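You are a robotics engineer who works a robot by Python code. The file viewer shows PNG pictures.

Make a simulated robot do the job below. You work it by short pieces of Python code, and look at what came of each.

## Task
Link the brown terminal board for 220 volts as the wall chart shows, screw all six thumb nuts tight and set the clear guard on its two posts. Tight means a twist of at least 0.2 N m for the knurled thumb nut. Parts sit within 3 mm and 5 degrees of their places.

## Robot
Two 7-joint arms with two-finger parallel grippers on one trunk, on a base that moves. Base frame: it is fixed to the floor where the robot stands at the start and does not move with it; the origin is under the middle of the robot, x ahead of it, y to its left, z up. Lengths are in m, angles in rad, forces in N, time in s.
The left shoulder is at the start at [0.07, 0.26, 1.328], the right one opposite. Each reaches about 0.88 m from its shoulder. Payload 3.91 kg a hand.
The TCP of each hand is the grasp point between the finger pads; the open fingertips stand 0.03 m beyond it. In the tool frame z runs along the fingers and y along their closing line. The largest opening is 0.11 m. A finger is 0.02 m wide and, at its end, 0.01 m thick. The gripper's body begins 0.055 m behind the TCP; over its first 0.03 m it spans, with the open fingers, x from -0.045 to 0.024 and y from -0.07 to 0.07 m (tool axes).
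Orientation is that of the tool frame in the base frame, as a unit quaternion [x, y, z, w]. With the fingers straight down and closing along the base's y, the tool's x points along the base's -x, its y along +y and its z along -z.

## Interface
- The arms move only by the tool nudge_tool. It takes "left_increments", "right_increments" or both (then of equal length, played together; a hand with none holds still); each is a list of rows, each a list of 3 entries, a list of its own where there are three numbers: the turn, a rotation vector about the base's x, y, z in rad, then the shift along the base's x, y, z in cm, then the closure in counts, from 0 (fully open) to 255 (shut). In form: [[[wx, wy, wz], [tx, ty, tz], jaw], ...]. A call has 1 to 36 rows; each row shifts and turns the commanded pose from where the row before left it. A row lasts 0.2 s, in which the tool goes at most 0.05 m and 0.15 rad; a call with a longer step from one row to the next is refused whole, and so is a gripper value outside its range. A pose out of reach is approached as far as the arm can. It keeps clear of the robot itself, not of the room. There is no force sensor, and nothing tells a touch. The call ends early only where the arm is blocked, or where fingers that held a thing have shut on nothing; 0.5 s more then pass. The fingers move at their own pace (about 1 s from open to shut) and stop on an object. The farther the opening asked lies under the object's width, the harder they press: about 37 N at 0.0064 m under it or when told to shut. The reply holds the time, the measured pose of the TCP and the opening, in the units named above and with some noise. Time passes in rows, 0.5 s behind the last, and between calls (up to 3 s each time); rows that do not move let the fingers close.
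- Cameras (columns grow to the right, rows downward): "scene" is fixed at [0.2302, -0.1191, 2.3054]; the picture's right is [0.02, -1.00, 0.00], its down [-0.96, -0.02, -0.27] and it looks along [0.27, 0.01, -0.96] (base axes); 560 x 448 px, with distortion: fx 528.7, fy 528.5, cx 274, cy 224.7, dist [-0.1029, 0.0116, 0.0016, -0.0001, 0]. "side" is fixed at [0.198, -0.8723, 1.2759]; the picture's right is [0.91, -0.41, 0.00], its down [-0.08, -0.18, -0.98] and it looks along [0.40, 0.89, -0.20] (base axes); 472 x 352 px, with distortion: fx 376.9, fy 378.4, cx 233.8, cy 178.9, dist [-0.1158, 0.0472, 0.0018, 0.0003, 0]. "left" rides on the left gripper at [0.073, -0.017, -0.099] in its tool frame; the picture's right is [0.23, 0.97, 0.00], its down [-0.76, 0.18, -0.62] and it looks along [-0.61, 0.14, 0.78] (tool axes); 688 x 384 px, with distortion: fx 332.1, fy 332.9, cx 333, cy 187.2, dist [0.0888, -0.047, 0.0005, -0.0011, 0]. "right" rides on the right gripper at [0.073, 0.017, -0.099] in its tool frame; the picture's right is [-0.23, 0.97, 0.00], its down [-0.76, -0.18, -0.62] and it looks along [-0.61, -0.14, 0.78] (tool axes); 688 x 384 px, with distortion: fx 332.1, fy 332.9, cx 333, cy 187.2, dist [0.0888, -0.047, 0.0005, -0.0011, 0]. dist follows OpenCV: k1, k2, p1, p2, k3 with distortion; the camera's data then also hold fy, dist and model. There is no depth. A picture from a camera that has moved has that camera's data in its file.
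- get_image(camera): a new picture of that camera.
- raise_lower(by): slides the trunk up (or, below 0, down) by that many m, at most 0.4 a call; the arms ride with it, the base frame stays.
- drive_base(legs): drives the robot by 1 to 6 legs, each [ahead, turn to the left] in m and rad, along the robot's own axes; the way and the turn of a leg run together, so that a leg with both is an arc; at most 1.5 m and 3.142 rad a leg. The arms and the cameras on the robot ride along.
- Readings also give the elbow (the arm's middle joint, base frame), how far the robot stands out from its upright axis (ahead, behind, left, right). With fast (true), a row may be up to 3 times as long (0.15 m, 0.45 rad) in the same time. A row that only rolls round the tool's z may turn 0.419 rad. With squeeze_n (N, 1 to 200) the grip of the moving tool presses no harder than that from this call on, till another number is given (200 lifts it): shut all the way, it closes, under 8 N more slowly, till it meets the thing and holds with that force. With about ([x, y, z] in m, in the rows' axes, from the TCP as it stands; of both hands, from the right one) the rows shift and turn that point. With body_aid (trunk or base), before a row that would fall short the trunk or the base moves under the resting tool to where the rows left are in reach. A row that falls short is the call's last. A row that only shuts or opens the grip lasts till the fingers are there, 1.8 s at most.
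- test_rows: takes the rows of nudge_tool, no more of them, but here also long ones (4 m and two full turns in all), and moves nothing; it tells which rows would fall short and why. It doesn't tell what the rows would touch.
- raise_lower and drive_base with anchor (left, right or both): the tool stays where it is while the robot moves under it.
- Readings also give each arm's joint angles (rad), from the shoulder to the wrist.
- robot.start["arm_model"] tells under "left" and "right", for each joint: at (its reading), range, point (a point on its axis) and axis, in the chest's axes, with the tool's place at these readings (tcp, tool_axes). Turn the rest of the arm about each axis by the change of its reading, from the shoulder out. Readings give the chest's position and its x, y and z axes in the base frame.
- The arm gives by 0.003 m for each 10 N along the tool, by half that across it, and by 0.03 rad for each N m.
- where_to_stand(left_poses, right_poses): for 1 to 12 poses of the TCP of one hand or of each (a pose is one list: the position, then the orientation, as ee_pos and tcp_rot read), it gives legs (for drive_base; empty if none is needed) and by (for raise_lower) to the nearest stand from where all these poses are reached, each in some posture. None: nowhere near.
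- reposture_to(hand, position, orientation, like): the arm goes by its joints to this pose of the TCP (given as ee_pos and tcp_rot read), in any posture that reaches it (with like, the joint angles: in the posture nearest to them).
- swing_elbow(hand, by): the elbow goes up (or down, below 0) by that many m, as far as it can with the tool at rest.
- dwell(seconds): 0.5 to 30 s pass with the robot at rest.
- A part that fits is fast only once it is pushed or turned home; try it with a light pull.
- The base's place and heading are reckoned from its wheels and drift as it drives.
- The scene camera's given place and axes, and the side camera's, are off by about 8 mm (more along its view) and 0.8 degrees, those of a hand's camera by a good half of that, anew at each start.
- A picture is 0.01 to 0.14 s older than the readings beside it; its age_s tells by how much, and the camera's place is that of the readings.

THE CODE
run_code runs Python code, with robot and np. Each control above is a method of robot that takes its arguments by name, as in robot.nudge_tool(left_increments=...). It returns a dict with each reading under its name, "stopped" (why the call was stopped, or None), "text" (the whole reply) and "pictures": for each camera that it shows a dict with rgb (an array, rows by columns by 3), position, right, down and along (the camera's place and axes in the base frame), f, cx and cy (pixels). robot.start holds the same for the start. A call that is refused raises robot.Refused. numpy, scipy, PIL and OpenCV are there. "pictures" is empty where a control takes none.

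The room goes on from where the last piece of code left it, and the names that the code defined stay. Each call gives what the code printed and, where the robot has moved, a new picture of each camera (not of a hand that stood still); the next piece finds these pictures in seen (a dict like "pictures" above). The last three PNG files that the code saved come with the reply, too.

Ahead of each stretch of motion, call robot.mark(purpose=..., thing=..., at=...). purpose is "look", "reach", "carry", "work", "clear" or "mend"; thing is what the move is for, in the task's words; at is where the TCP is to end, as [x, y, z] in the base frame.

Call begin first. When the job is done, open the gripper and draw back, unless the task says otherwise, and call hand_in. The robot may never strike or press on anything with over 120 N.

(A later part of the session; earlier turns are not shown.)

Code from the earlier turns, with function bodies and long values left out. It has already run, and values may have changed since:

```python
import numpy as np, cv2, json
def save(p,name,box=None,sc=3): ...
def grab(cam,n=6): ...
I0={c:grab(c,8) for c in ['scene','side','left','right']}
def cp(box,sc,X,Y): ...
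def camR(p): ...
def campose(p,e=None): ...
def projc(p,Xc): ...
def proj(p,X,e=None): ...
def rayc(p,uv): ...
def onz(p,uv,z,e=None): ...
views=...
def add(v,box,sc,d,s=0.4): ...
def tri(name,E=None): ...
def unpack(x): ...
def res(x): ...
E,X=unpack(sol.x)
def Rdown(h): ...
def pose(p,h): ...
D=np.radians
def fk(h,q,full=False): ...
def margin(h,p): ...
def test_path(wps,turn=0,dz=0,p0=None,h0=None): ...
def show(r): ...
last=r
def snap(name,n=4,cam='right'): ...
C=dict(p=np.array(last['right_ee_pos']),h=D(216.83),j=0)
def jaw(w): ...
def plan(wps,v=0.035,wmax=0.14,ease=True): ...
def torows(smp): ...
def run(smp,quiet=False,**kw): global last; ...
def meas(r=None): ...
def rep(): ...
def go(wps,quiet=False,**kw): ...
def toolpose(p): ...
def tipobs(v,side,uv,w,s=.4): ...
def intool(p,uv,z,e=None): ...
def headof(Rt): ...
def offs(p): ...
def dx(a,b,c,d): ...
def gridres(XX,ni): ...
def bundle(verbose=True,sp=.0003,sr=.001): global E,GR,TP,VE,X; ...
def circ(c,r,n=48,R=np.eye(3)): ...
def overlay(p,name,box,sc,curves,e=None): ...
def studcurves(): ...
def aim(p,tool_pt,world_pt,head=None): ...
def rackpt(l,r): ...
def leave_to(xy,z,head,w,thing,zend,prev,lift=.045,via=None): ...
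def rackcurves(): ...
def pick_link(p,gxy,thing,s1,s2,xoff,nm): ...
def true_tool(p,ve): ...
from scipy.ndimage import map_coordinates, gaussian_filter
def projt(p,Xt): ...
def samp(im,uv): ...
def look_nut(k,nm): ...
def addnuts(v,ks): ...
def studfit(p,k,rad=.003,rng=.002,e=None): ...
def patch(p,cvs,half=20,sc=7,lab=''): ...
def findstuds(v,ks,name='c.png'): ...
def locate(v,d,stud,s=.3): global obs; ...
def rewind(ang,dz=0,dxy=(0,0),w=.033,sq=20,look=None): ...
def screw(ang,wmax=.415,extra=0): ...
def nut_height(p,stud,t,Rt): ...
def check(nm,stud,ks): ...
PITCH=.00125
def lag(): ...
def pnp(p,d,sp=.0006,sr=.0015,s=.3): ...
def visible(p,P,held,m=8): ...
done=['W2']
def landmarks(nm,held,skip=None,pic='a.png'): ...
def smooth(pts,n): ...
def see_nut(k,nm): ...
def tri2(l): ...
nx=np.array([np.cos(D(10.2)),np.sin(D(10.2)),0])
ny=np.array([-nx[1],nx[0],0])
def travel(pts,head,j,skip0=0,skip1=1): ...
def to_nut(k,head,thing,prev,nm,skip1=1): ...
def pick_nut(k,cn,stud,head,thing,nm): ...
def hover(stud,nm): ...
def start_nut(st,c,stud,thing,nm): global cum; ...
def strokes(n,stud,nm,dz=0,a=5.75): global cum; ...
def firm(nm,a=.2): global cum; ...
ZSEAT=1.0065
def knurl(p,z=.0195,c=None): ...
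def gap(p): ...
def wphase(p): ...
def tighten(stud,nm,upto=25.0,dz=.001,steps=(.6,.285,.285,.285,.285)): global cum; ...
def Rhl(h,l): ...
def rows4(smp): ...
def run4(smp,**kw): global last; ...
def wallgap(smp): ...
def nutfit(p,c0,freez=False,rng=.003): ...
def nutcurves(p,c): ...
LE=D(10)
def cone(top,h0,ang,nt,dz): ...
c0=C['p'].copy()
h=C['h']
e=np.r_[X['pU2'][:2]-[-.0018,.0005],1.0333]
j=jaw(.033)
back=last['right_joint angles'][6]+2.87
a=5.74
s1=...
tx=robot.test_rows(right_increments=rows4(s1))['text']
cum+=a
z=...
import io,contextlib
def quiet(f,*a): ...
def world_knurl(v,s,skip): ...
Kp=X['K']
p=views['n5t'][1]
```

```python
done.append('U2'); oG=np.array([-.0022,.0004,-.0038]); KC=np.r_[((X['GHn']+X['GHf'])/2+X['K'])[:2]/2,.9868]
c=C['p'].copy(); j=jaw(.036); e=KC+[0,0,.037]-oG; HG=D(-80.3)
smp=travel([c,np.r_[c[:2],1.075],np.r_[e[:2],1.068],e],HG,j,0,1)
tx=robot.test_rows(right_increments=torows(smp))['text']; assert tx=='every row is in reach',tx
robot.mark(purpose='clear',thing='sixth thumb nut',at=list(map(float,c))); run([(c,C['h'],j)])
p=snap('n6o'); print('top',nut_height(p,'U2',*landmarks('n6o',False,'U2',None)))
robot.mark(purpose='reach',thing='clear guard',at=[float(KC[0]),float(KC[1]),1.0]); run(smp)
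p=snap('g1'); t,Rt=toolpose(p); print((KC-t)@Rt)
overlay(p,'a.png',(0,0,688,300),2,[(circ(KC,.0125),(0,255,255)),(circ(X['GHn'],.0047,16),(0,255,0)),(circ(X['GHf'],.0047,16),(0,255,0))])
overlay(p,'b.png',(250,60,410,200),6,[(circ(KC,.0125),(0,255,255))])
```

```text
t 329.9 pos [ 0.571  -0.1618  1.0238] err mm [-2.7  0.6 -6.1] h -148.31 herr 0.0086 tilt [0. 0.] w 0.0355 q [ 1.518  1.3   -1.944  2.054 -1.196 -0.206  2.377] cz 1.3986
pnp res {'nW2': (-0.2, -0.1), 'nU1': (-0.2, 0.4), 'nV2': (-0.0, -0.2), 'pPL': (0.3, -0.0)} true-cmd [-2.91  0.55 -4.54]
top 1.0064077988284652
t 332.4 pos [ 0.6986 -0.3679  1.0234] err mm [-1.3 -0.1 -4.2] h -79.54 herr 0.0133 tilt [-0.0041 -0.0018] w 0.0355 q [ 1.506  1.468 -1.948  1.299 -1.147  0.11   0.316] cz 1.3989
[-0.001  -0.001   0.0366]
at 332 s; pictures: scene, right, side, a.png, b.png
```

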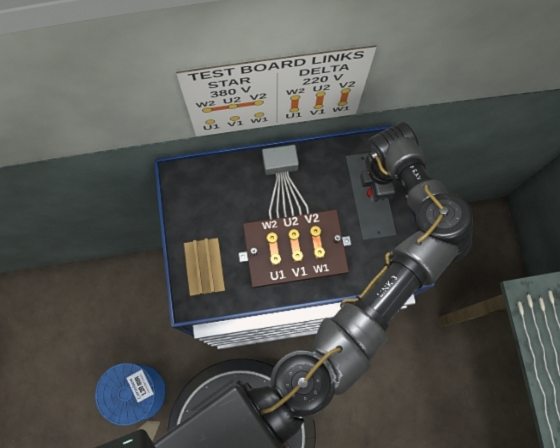

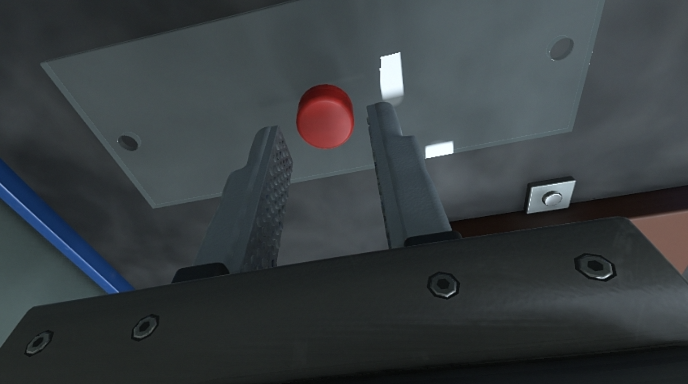

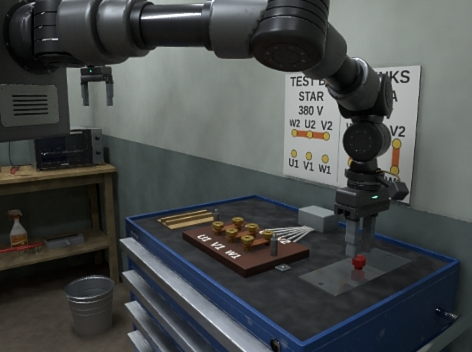

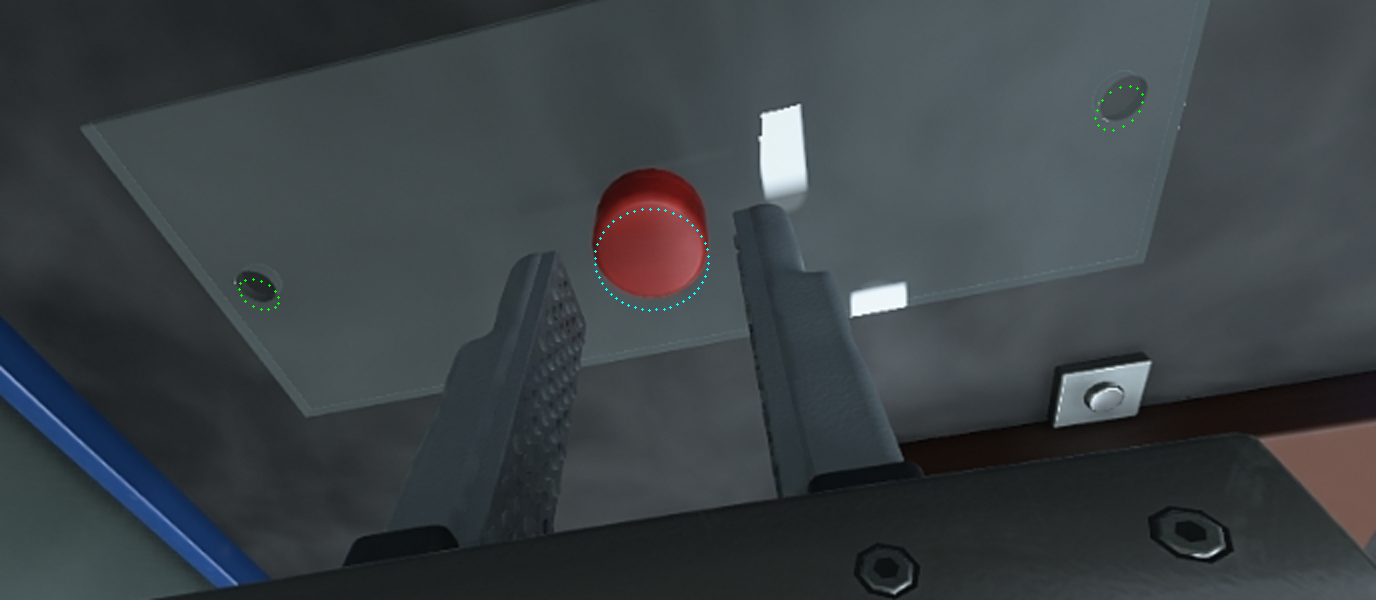

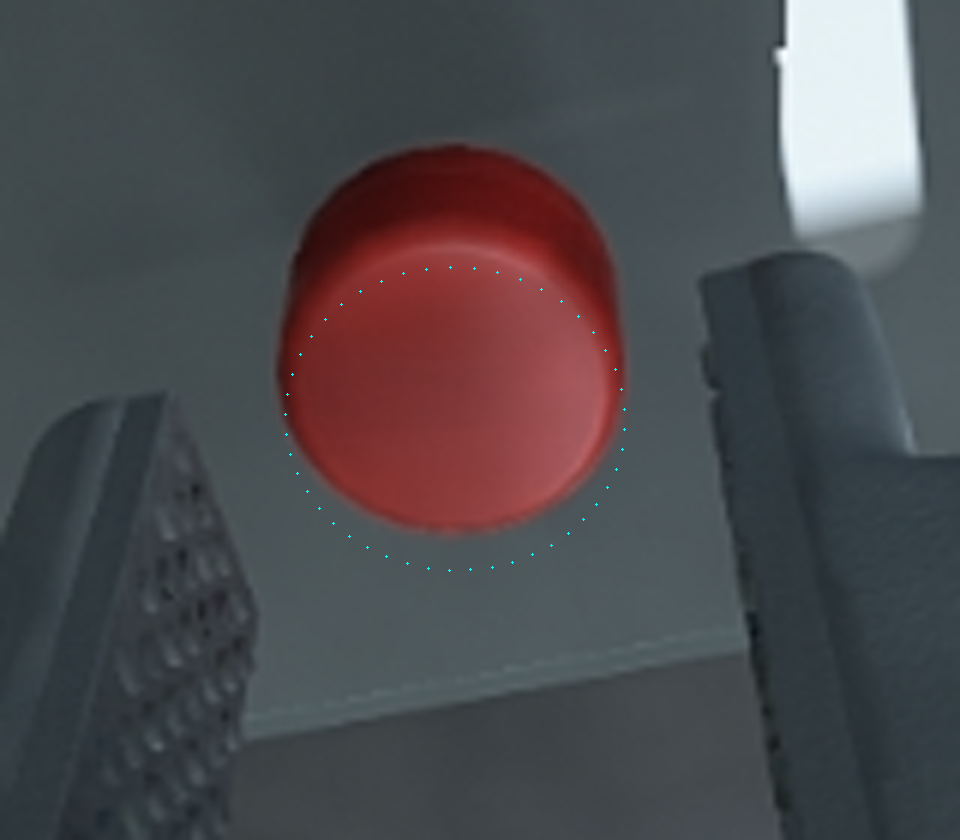

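```python
p=views['g1'][1]; t,Rt=toolpose(p)
kn=intool(p,cp((250,60),6,453,383),t[2]-.9865); hs=intool(p,[cp((0,0),2,257,286),cp((0,0),2,1121,100)],t[2]-.9638); print(kn,hs,np.linalg.norm(hs[0]-hs[1]))
m=(kn+hs.mean(0))/2
g=C['p']+Rdown(C['h'])@np.array([m[0],m[1],t[2]-1.0])
go([(g,None,None,.009),(g,None,255),(g,None,255)],squeeze_n=200)
p=snap('g2'); save(p,'b.png',(0,0,688,300),2)
assert .022<last['right_width']<.028
PC=(X['pPL']+X['pPR'])/2; oB=np.array([-.0024,.0005,-.004]); e=PC+[0,0,.040+.008]-oB; HP=D(9.5)
n=17; P,_=smooth([g,np.r_[g[:2],1.090],np.r_[e[:2],1.090],e],n); H=np.interp(np.arange(1,n+1),[4,16],[HG,HP]); print(P)
smp=[(P[i],H[i],255) for i in range(n)]
tx=robot.test_rows(right_increments=torows(smp))['text']; assert tx=='every row is in reach',tx
robot.mark(purpose='carry',thing='clear guard',at=[float(PC[0]),float(PC[1]),1.0535]); run(smp)
p=snap('g3',8); overlay(p,'a.png',(0,0,688,300),2,studcurves()[6:])
```

```text
[ 0.0023 -0.0003  0.0369] [[ 0.0024 -0.1065  0.0596]
 [ 0.0009  0.1043  0.0596]] 0.21078267977994633
t 334.1 pos [ 0.6984 -0.3698  0.9982] err mm [-2.5 -0.1 -6. ] h -79.54 herr 0.0133 tilt [-0.0041 -0.0018] w 0.0244 q [ 1.51   1.435 -2.066  1.267 -1.037  0.152  0.339] cz 1.3983
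[[ 0.7009 -0.3697  1.0123]
 [ 0.7009 -0.3697  1.0243]
 [ 0.7009 -0.3697  1.0401]
 [ 0.7008 -0.3695  1.0594]
 [ 0.6985 -0.3665  1.0812]
 [ 0.6852 -0.349   1.0895]
 [ 0.6691 -0.3279  1.09  ]
 [ 0.6524 -0.3059  1.09  ]
 [ 0.6354 -0.2836  1.09  ]
 [ 0.6186 -0.2616  1.09  ]
 [ 0.6026 -0.2405  1.09  ]
 [ 0.5876 -0.2208  1.09  ]
 [ 0.5741 -0.2031  1.09  ]
 [ 0.5624 -0.1877  1.0898]
 [ 0.5528 -0.1752  1.0889]
 [ 0.5469 -0.1673  1.0834]
 [ 0.5469 -0.1673  1.0753]]
t 338.0 pos [ 0.5454 -0.1672  1.0716] err mm [-1.5  0.1 -3.7] h 10.21 herr 0.0124 tilt [-0.0043  0.0036] w 0.0244 q [ 1.669  1.358 -1.955  2.227 -1.325 -0.154 -0.258] cz 1.4
at 338 s; pictures: scene, right, side, b.png, a.png
```

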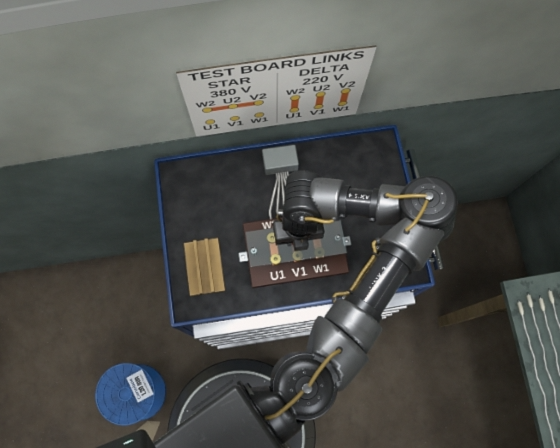

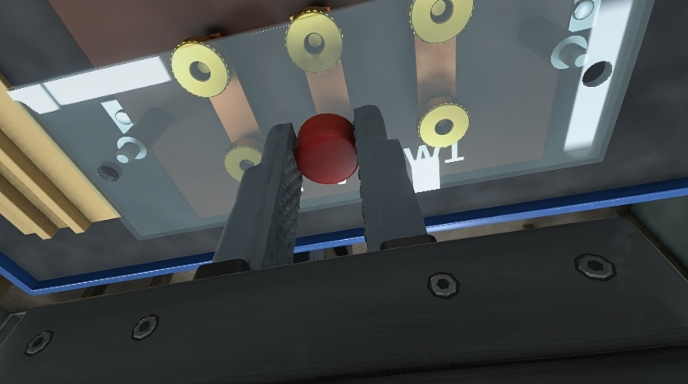

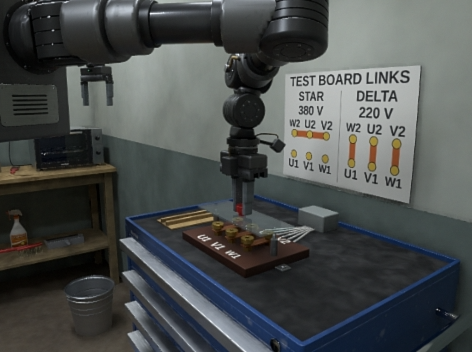

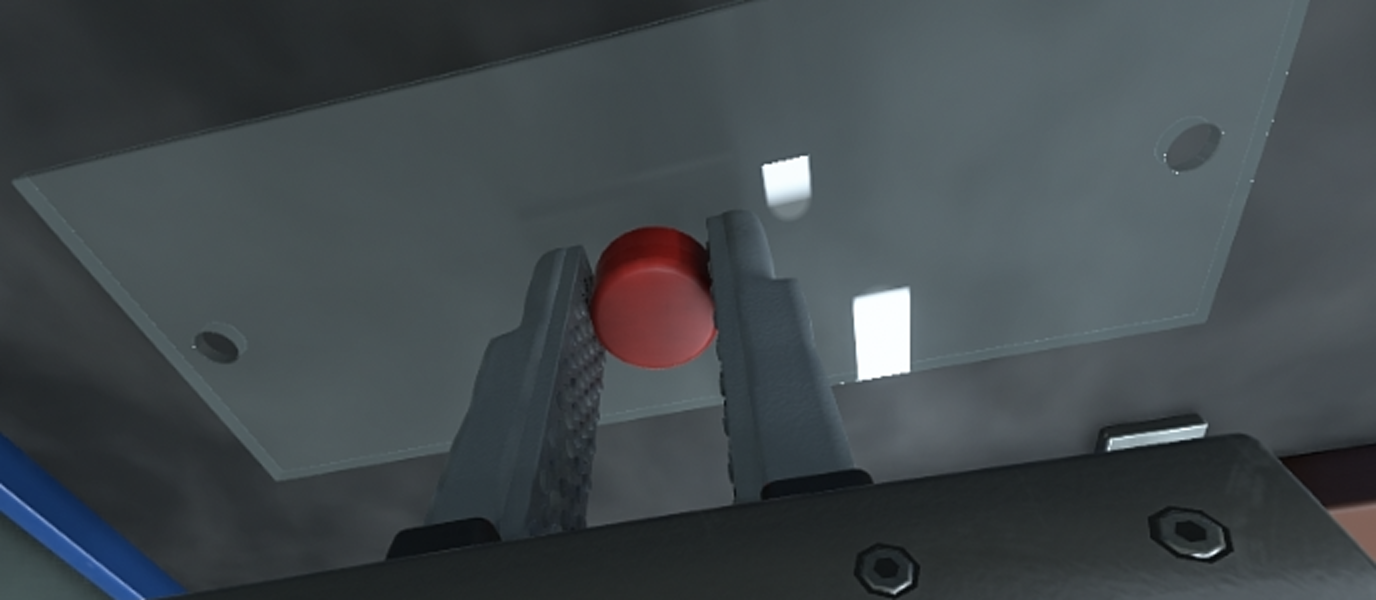

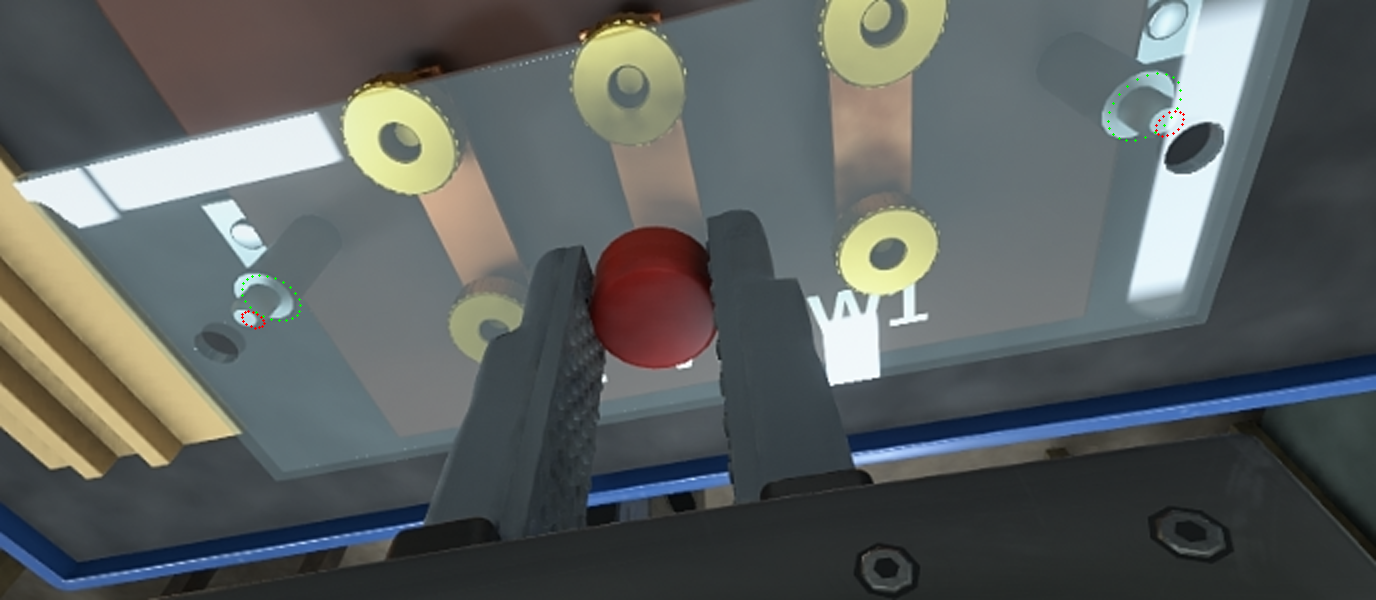

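```python
p=views['g3'][1]; save(p,'a.png',(85,125,165,195),12); save(p,'b.png',(540,25,620,95),12)
```

```text
at 338 s; pictures: a.png, b.png
```

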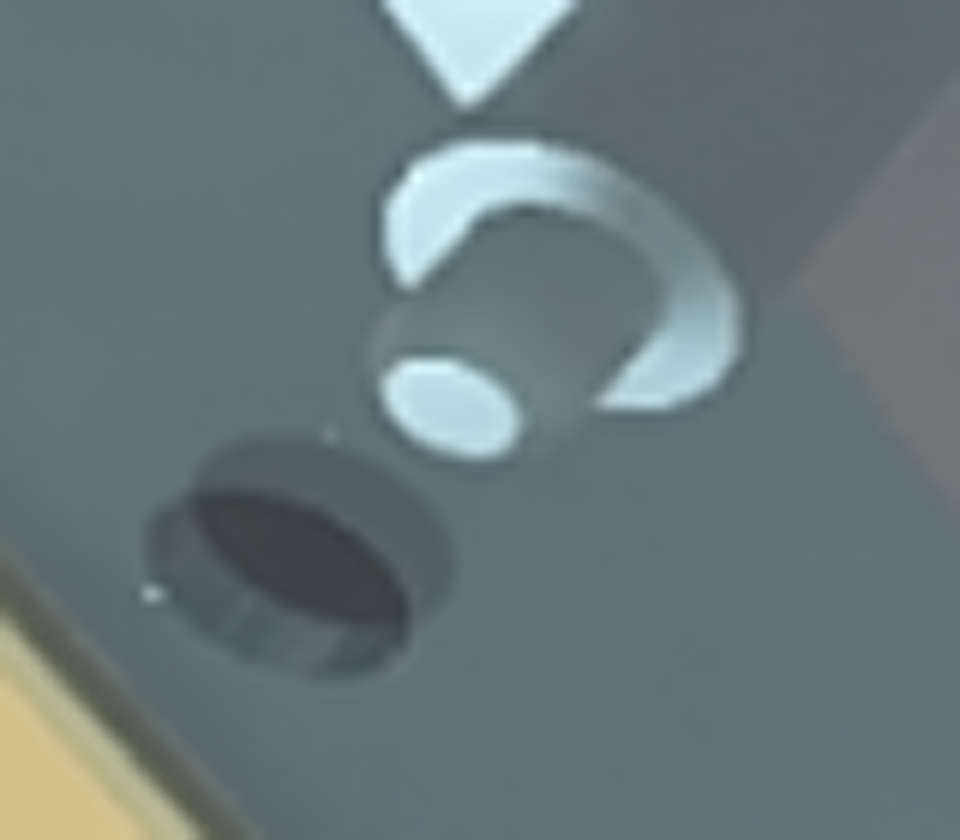

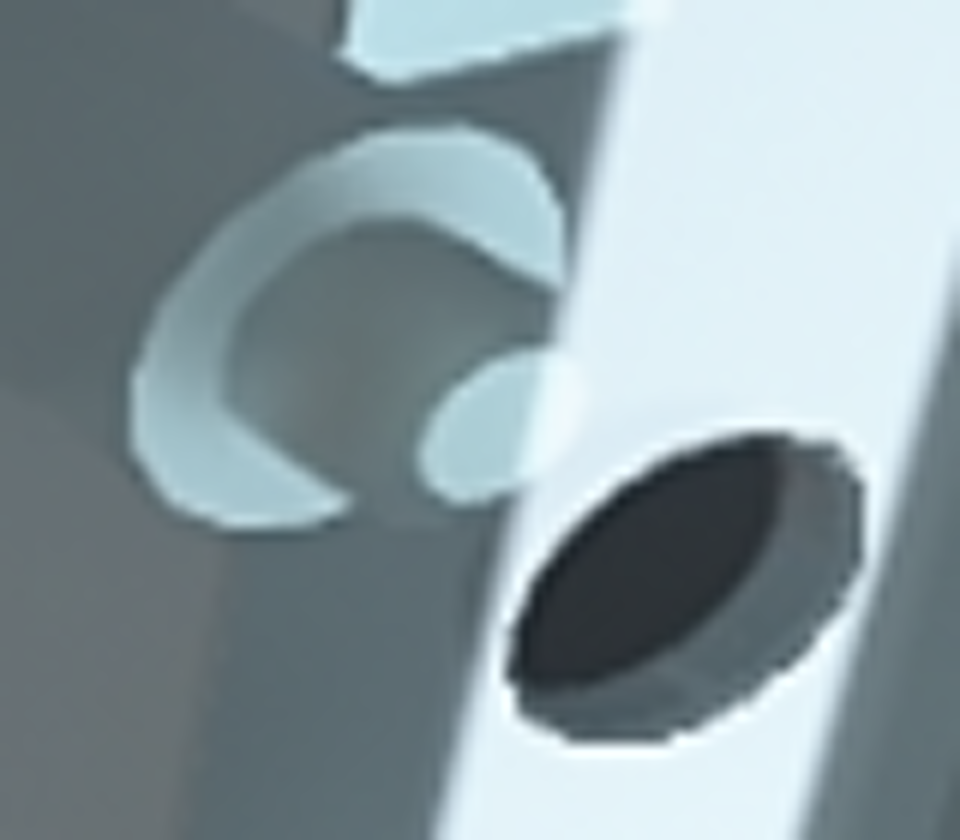

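```python
uvh=[cp((85,125),12,277,587),cp((540,25),12,686,587)]; uvp=[cp((85,125),12,451,408),cp((540,25),12,504,424)]
LP=np.linalg.norm(X['pPL']-X['pPR'])
def bylen(p,uv):
    zs=np.arange(.02,.07,.00005); z=zs[np.argmin([abs(np.linalg.norm(np.subtract(*intool(p,uv,z)))-LP) for z in zs])]; return intool(p,uv,z)
Hh=bylen(p,uvh); Pp=bylen(p,uvp); print(LP,Hh,Pp)
t,Rt=pnp(p,{'pPL':uvp[0],'pPR':uvp[1],'nW1':cp((0,0),2,888,254),'nW2':cp((0,0),2,400,142),'nU2':cp((0,0),2,628,87)}); print((X['pPL']-t)@Rt,(X['pPR']-t)@Rt,Rt[:2,2])
Hw=t+Hh@Rt.T; print(Hw-[X['pPL'],X['pPR']])
ang=lambda v:np.arctan2(v[1],v[0]); dh=ang(X['pPL']-X['pPR'])-ang(Hw[0]-Hw[1]); dc=PC-Hw.mean(0); print(dh,dc)
```

```text
0.2131369875304319 [[-0.0004 -0.1068  0.0364]
 [-0.0014  0.1064  0.0364]] [[-0.0003 -0.1059  0.0486]
 [-0.0005  0.1073  0.0486]]
pnp res {'pPL': (-0.1, 0.2), 'pPR': (0.1, 0.2), 'nW1': (-0.4, -0.7), 'nW2': (0.1, -0.1), 'nU2': (0.2, 0.1)} true-cmd [-1.86  0.63 -3.62]
[-0.0006 -0.1063  0.0489] [-0.0002  0.1069  0.0478] [-0.0041  0.0045]
[[ 0.0002  0.0005  0.0125]
 [-0.0012  0.0002  0.0114]]
0.006552439415569378 [ 0.0005 -0.0003 -0.012 ]
at 338 s; pictures: none, as the robot has not moved
```

```python
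c0=C['p'].copy(); d=np.array([.0005,-.0005,0])
go([(c0+d+[0,0,-.005],C['h']+.005,None,.003),(c0+d+[0,0,-.0177],None,None,.0035)])
p=snap('g4',8); save(p,'a.png',(65,125,165,205),10); save(p,'b.png',(540,25,640,105),10)
```

```text
t 339.4 pos [ 0.5462 -0.1674  1.0533] err mm [-1.2  0.4 -4.3] h 10.56 herr 0.0134 tilt [ 0.0024 -0.0038] w 0.0244 q [ 1.616  1.342 -1.97   2.199 -1.276 -0.199 -0.284] cz 1.4
at 339 s; pictures: scene, right, side, a.png, b.png
```

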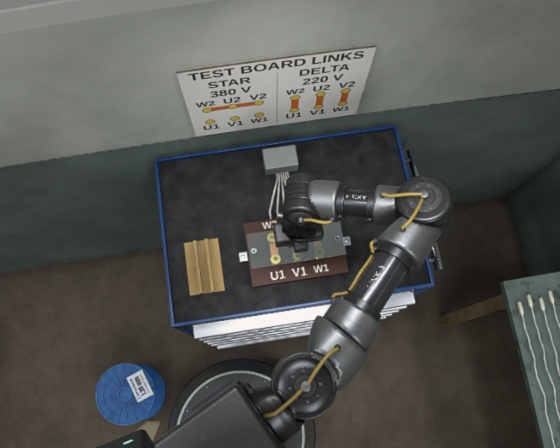

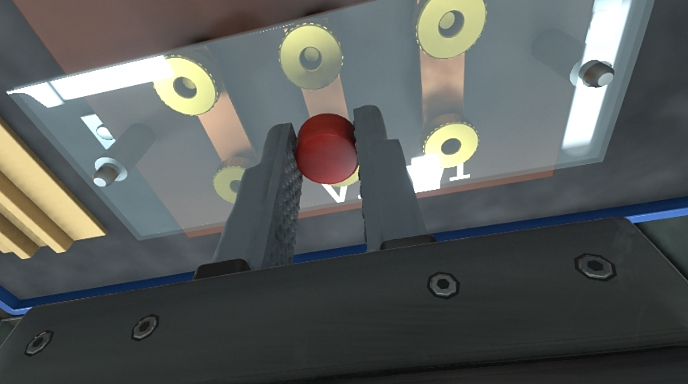

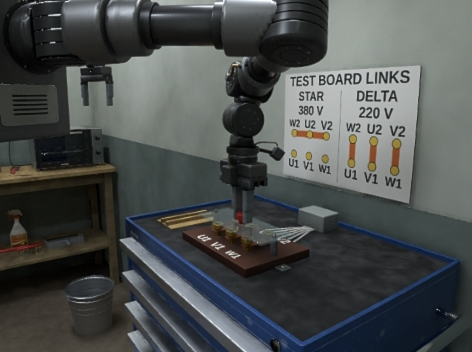

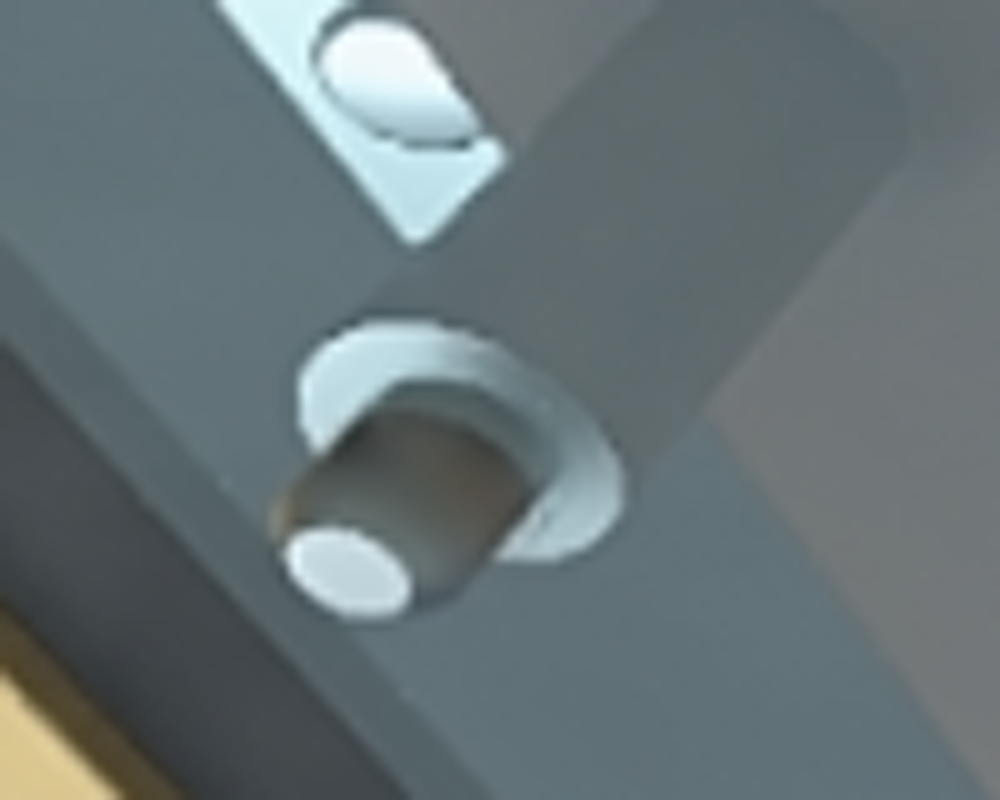

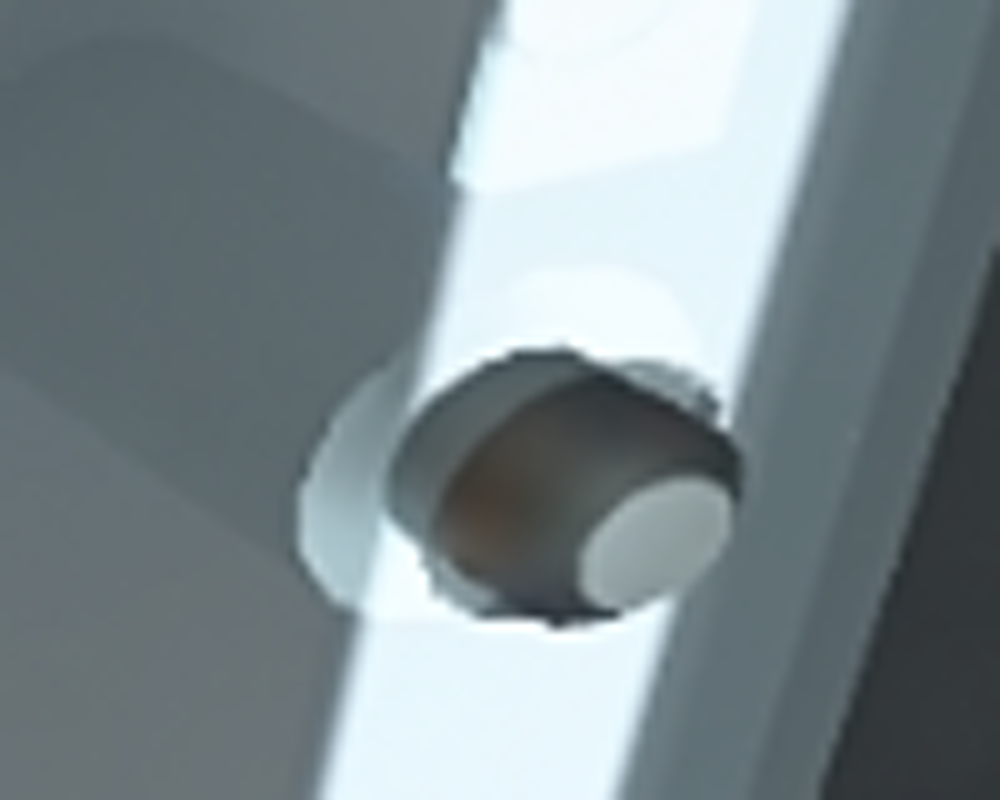

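```python
Pp=bylen(p,[cp((65,125),10,348,572),cp((540,25),10,657,543)]); print(Pp,'pin above plate',Hh[0,2]-Pp[0,2])
assert Hh[0,2]-Pp[0,2]>.0045
c=C['p'].copy(); j=jaw(.05); e=np.array([.50,-.19,1.21])
smp=[(c,C['h'],j)]+travel([c,c+[0,0,.06],e],C['h'],j)
tx=robot.test_rows(right_increments=torows(smp))['text']; print(tx)
if tx!='every row is in reach':
    e=c+[0,0,.14]; smp=[(c,C['h'],j)]+travel([c,e],C['h'],j); tx=robot.test_rows(right_increments=torows(smp))['text']; assert tx=='every row is in reach',tx
robot.mark(purpose='clear',thing='clear guard',at=list(map(float,e))); run(smp)
p=snap('end',6); save(p,'a.png',(100,0,588,200),3); save(grab('side'),'b.png',(150,185,340,290),7); save(grab('scene'),'c.png',(140,110,440,350),4)
```

```text
[[-0.0004 -0.1074  0.0303]
 [-0.001   0.1058  0.0303]] pin above plate 0.006150000000000155
right hand would fall short: row 6, 7 (row 6: joint 3, 4, 5 at its end (1 is at the shoulder); short by 0.011 m and 0.0 rad; another posture of the arm reaches the last pose; with body_aid the robot looks for a place from which the rows are in reach)
t 341.3 pos [ 0.5456 -0.1669  1.1943] err mm [-1.8  0.9 -3.3] h 10.55 herr 0.0134 tilt [ 0.0022 -0.0018] w 0.0495 q [ 2.485  1.302 -2.412  2.342 -1.463  0.188 -0.155] cz 1.3986
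at 341 s; pictures: scene, right, side, a.png, b.png, c.png
```

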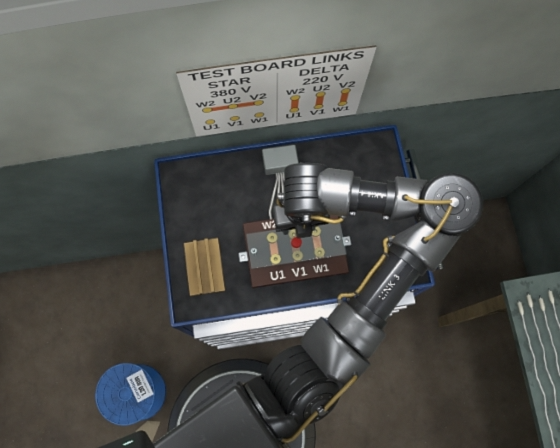

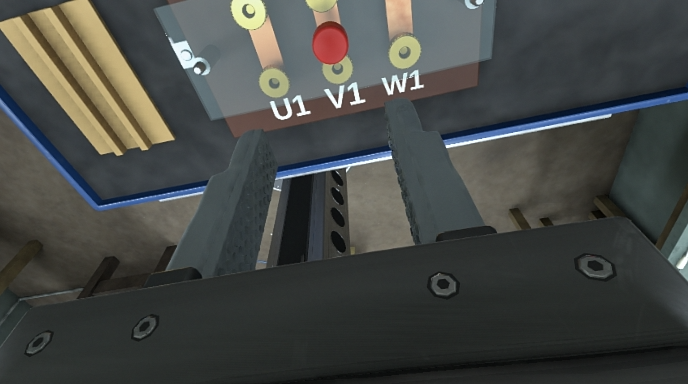

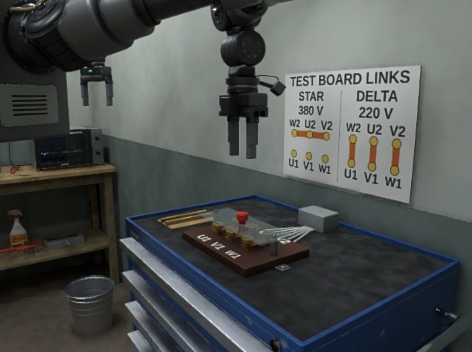

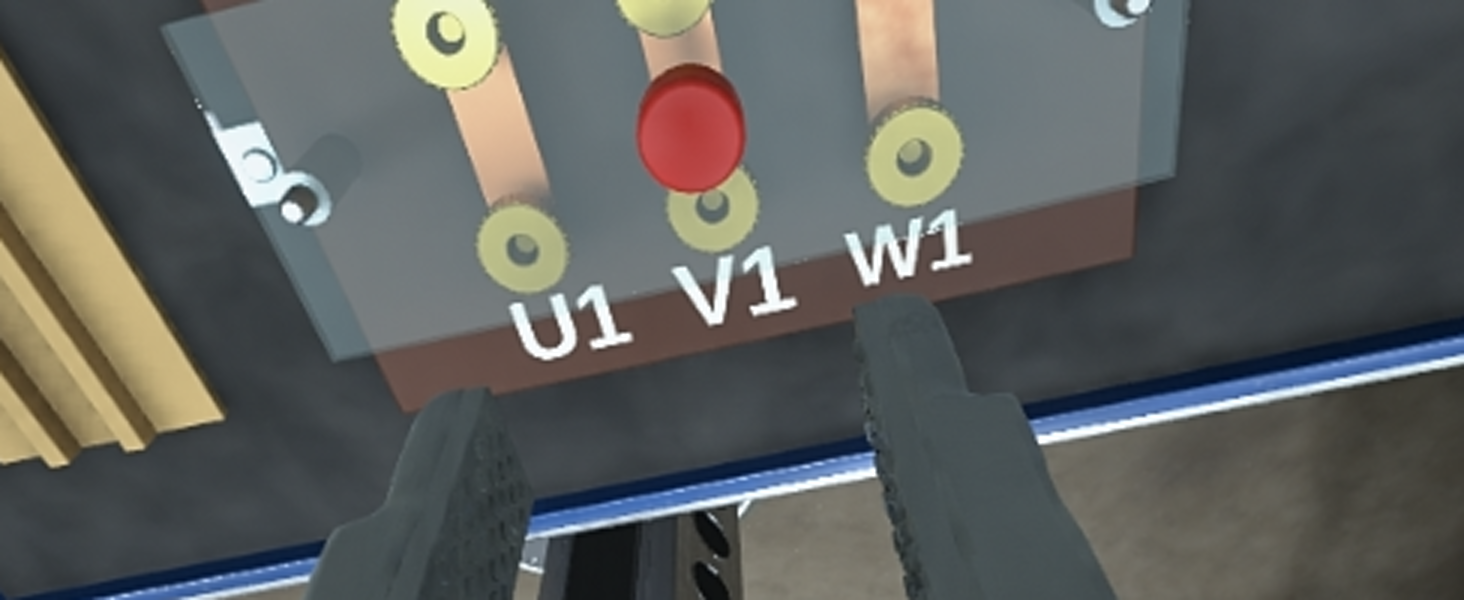

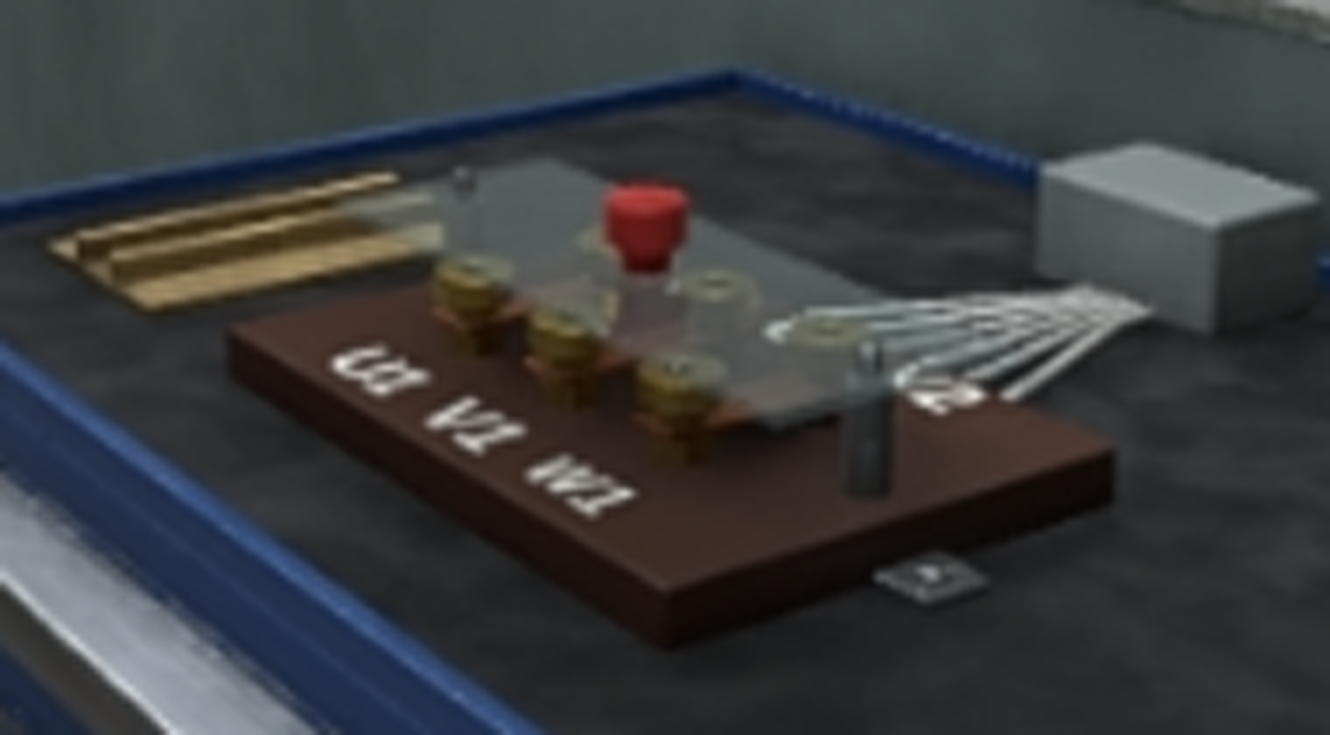

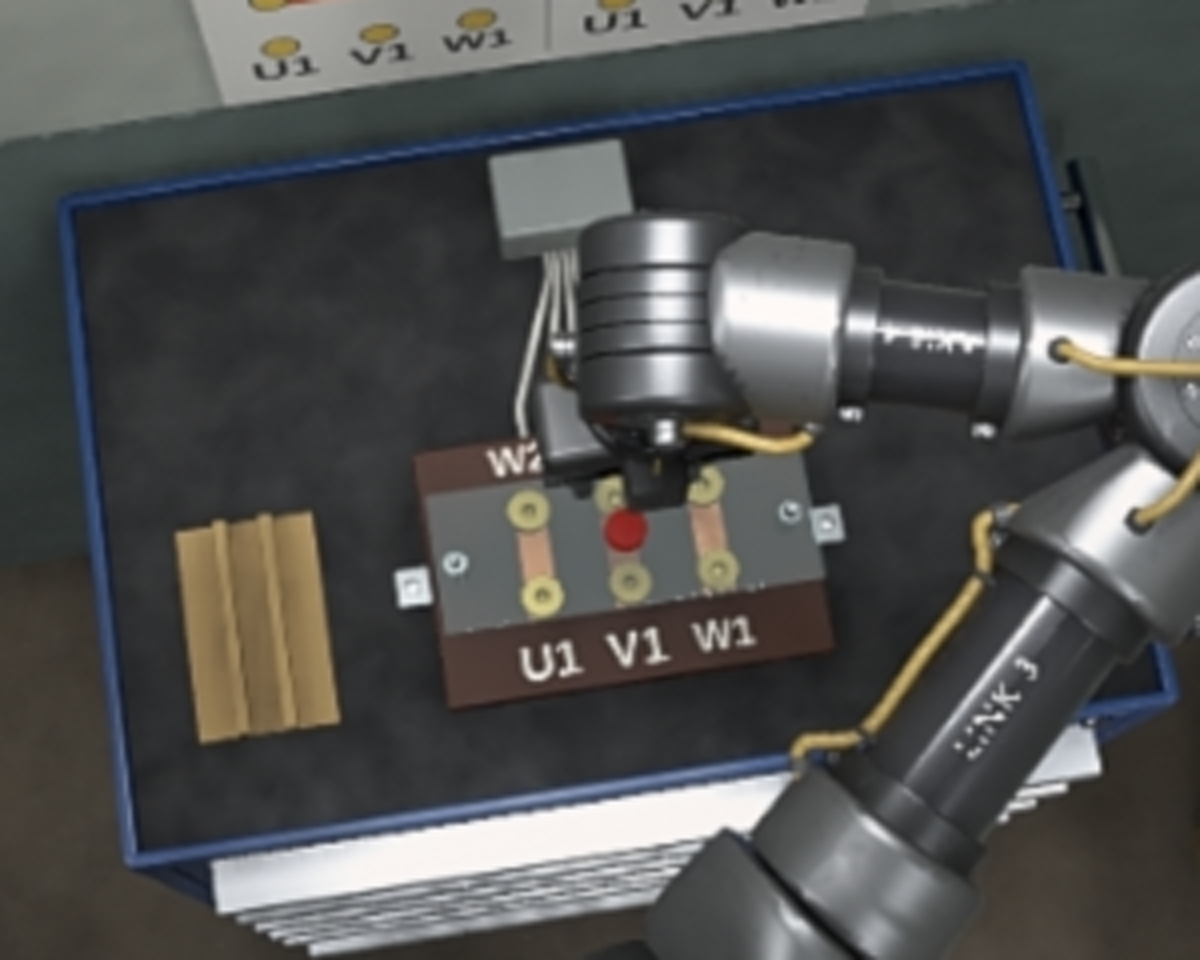

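```python
p=views['end'][1]
for nm,uv in [('far left',(162,28)),('near left',(335,363)),('near right',(1176,177))]:
    P=onz(p,cp((100,0),3,*uv),1.0175,E['right'])-PC; print(nm,round(P@nx,4),round(P@ny,4))
P=tri2([(p,E['right'],cp((100,0),3,691,135)),(I0['side'],E['side'],cp((150,185),7,648,196))]); print('knob top vs place',P-np.r_[PC[:2],X['sPR'][2]+.0266])
```

```text
far left 0.0441 0.1191
near left -0.0452 0.1195
near right -0.0455 -0.1195
knob top vs place [0.0005 0.     0.0002]
at 341 s; pictures: none, as the robot has not moved
```

Request:
hand_in()

```text
Handed in.
```

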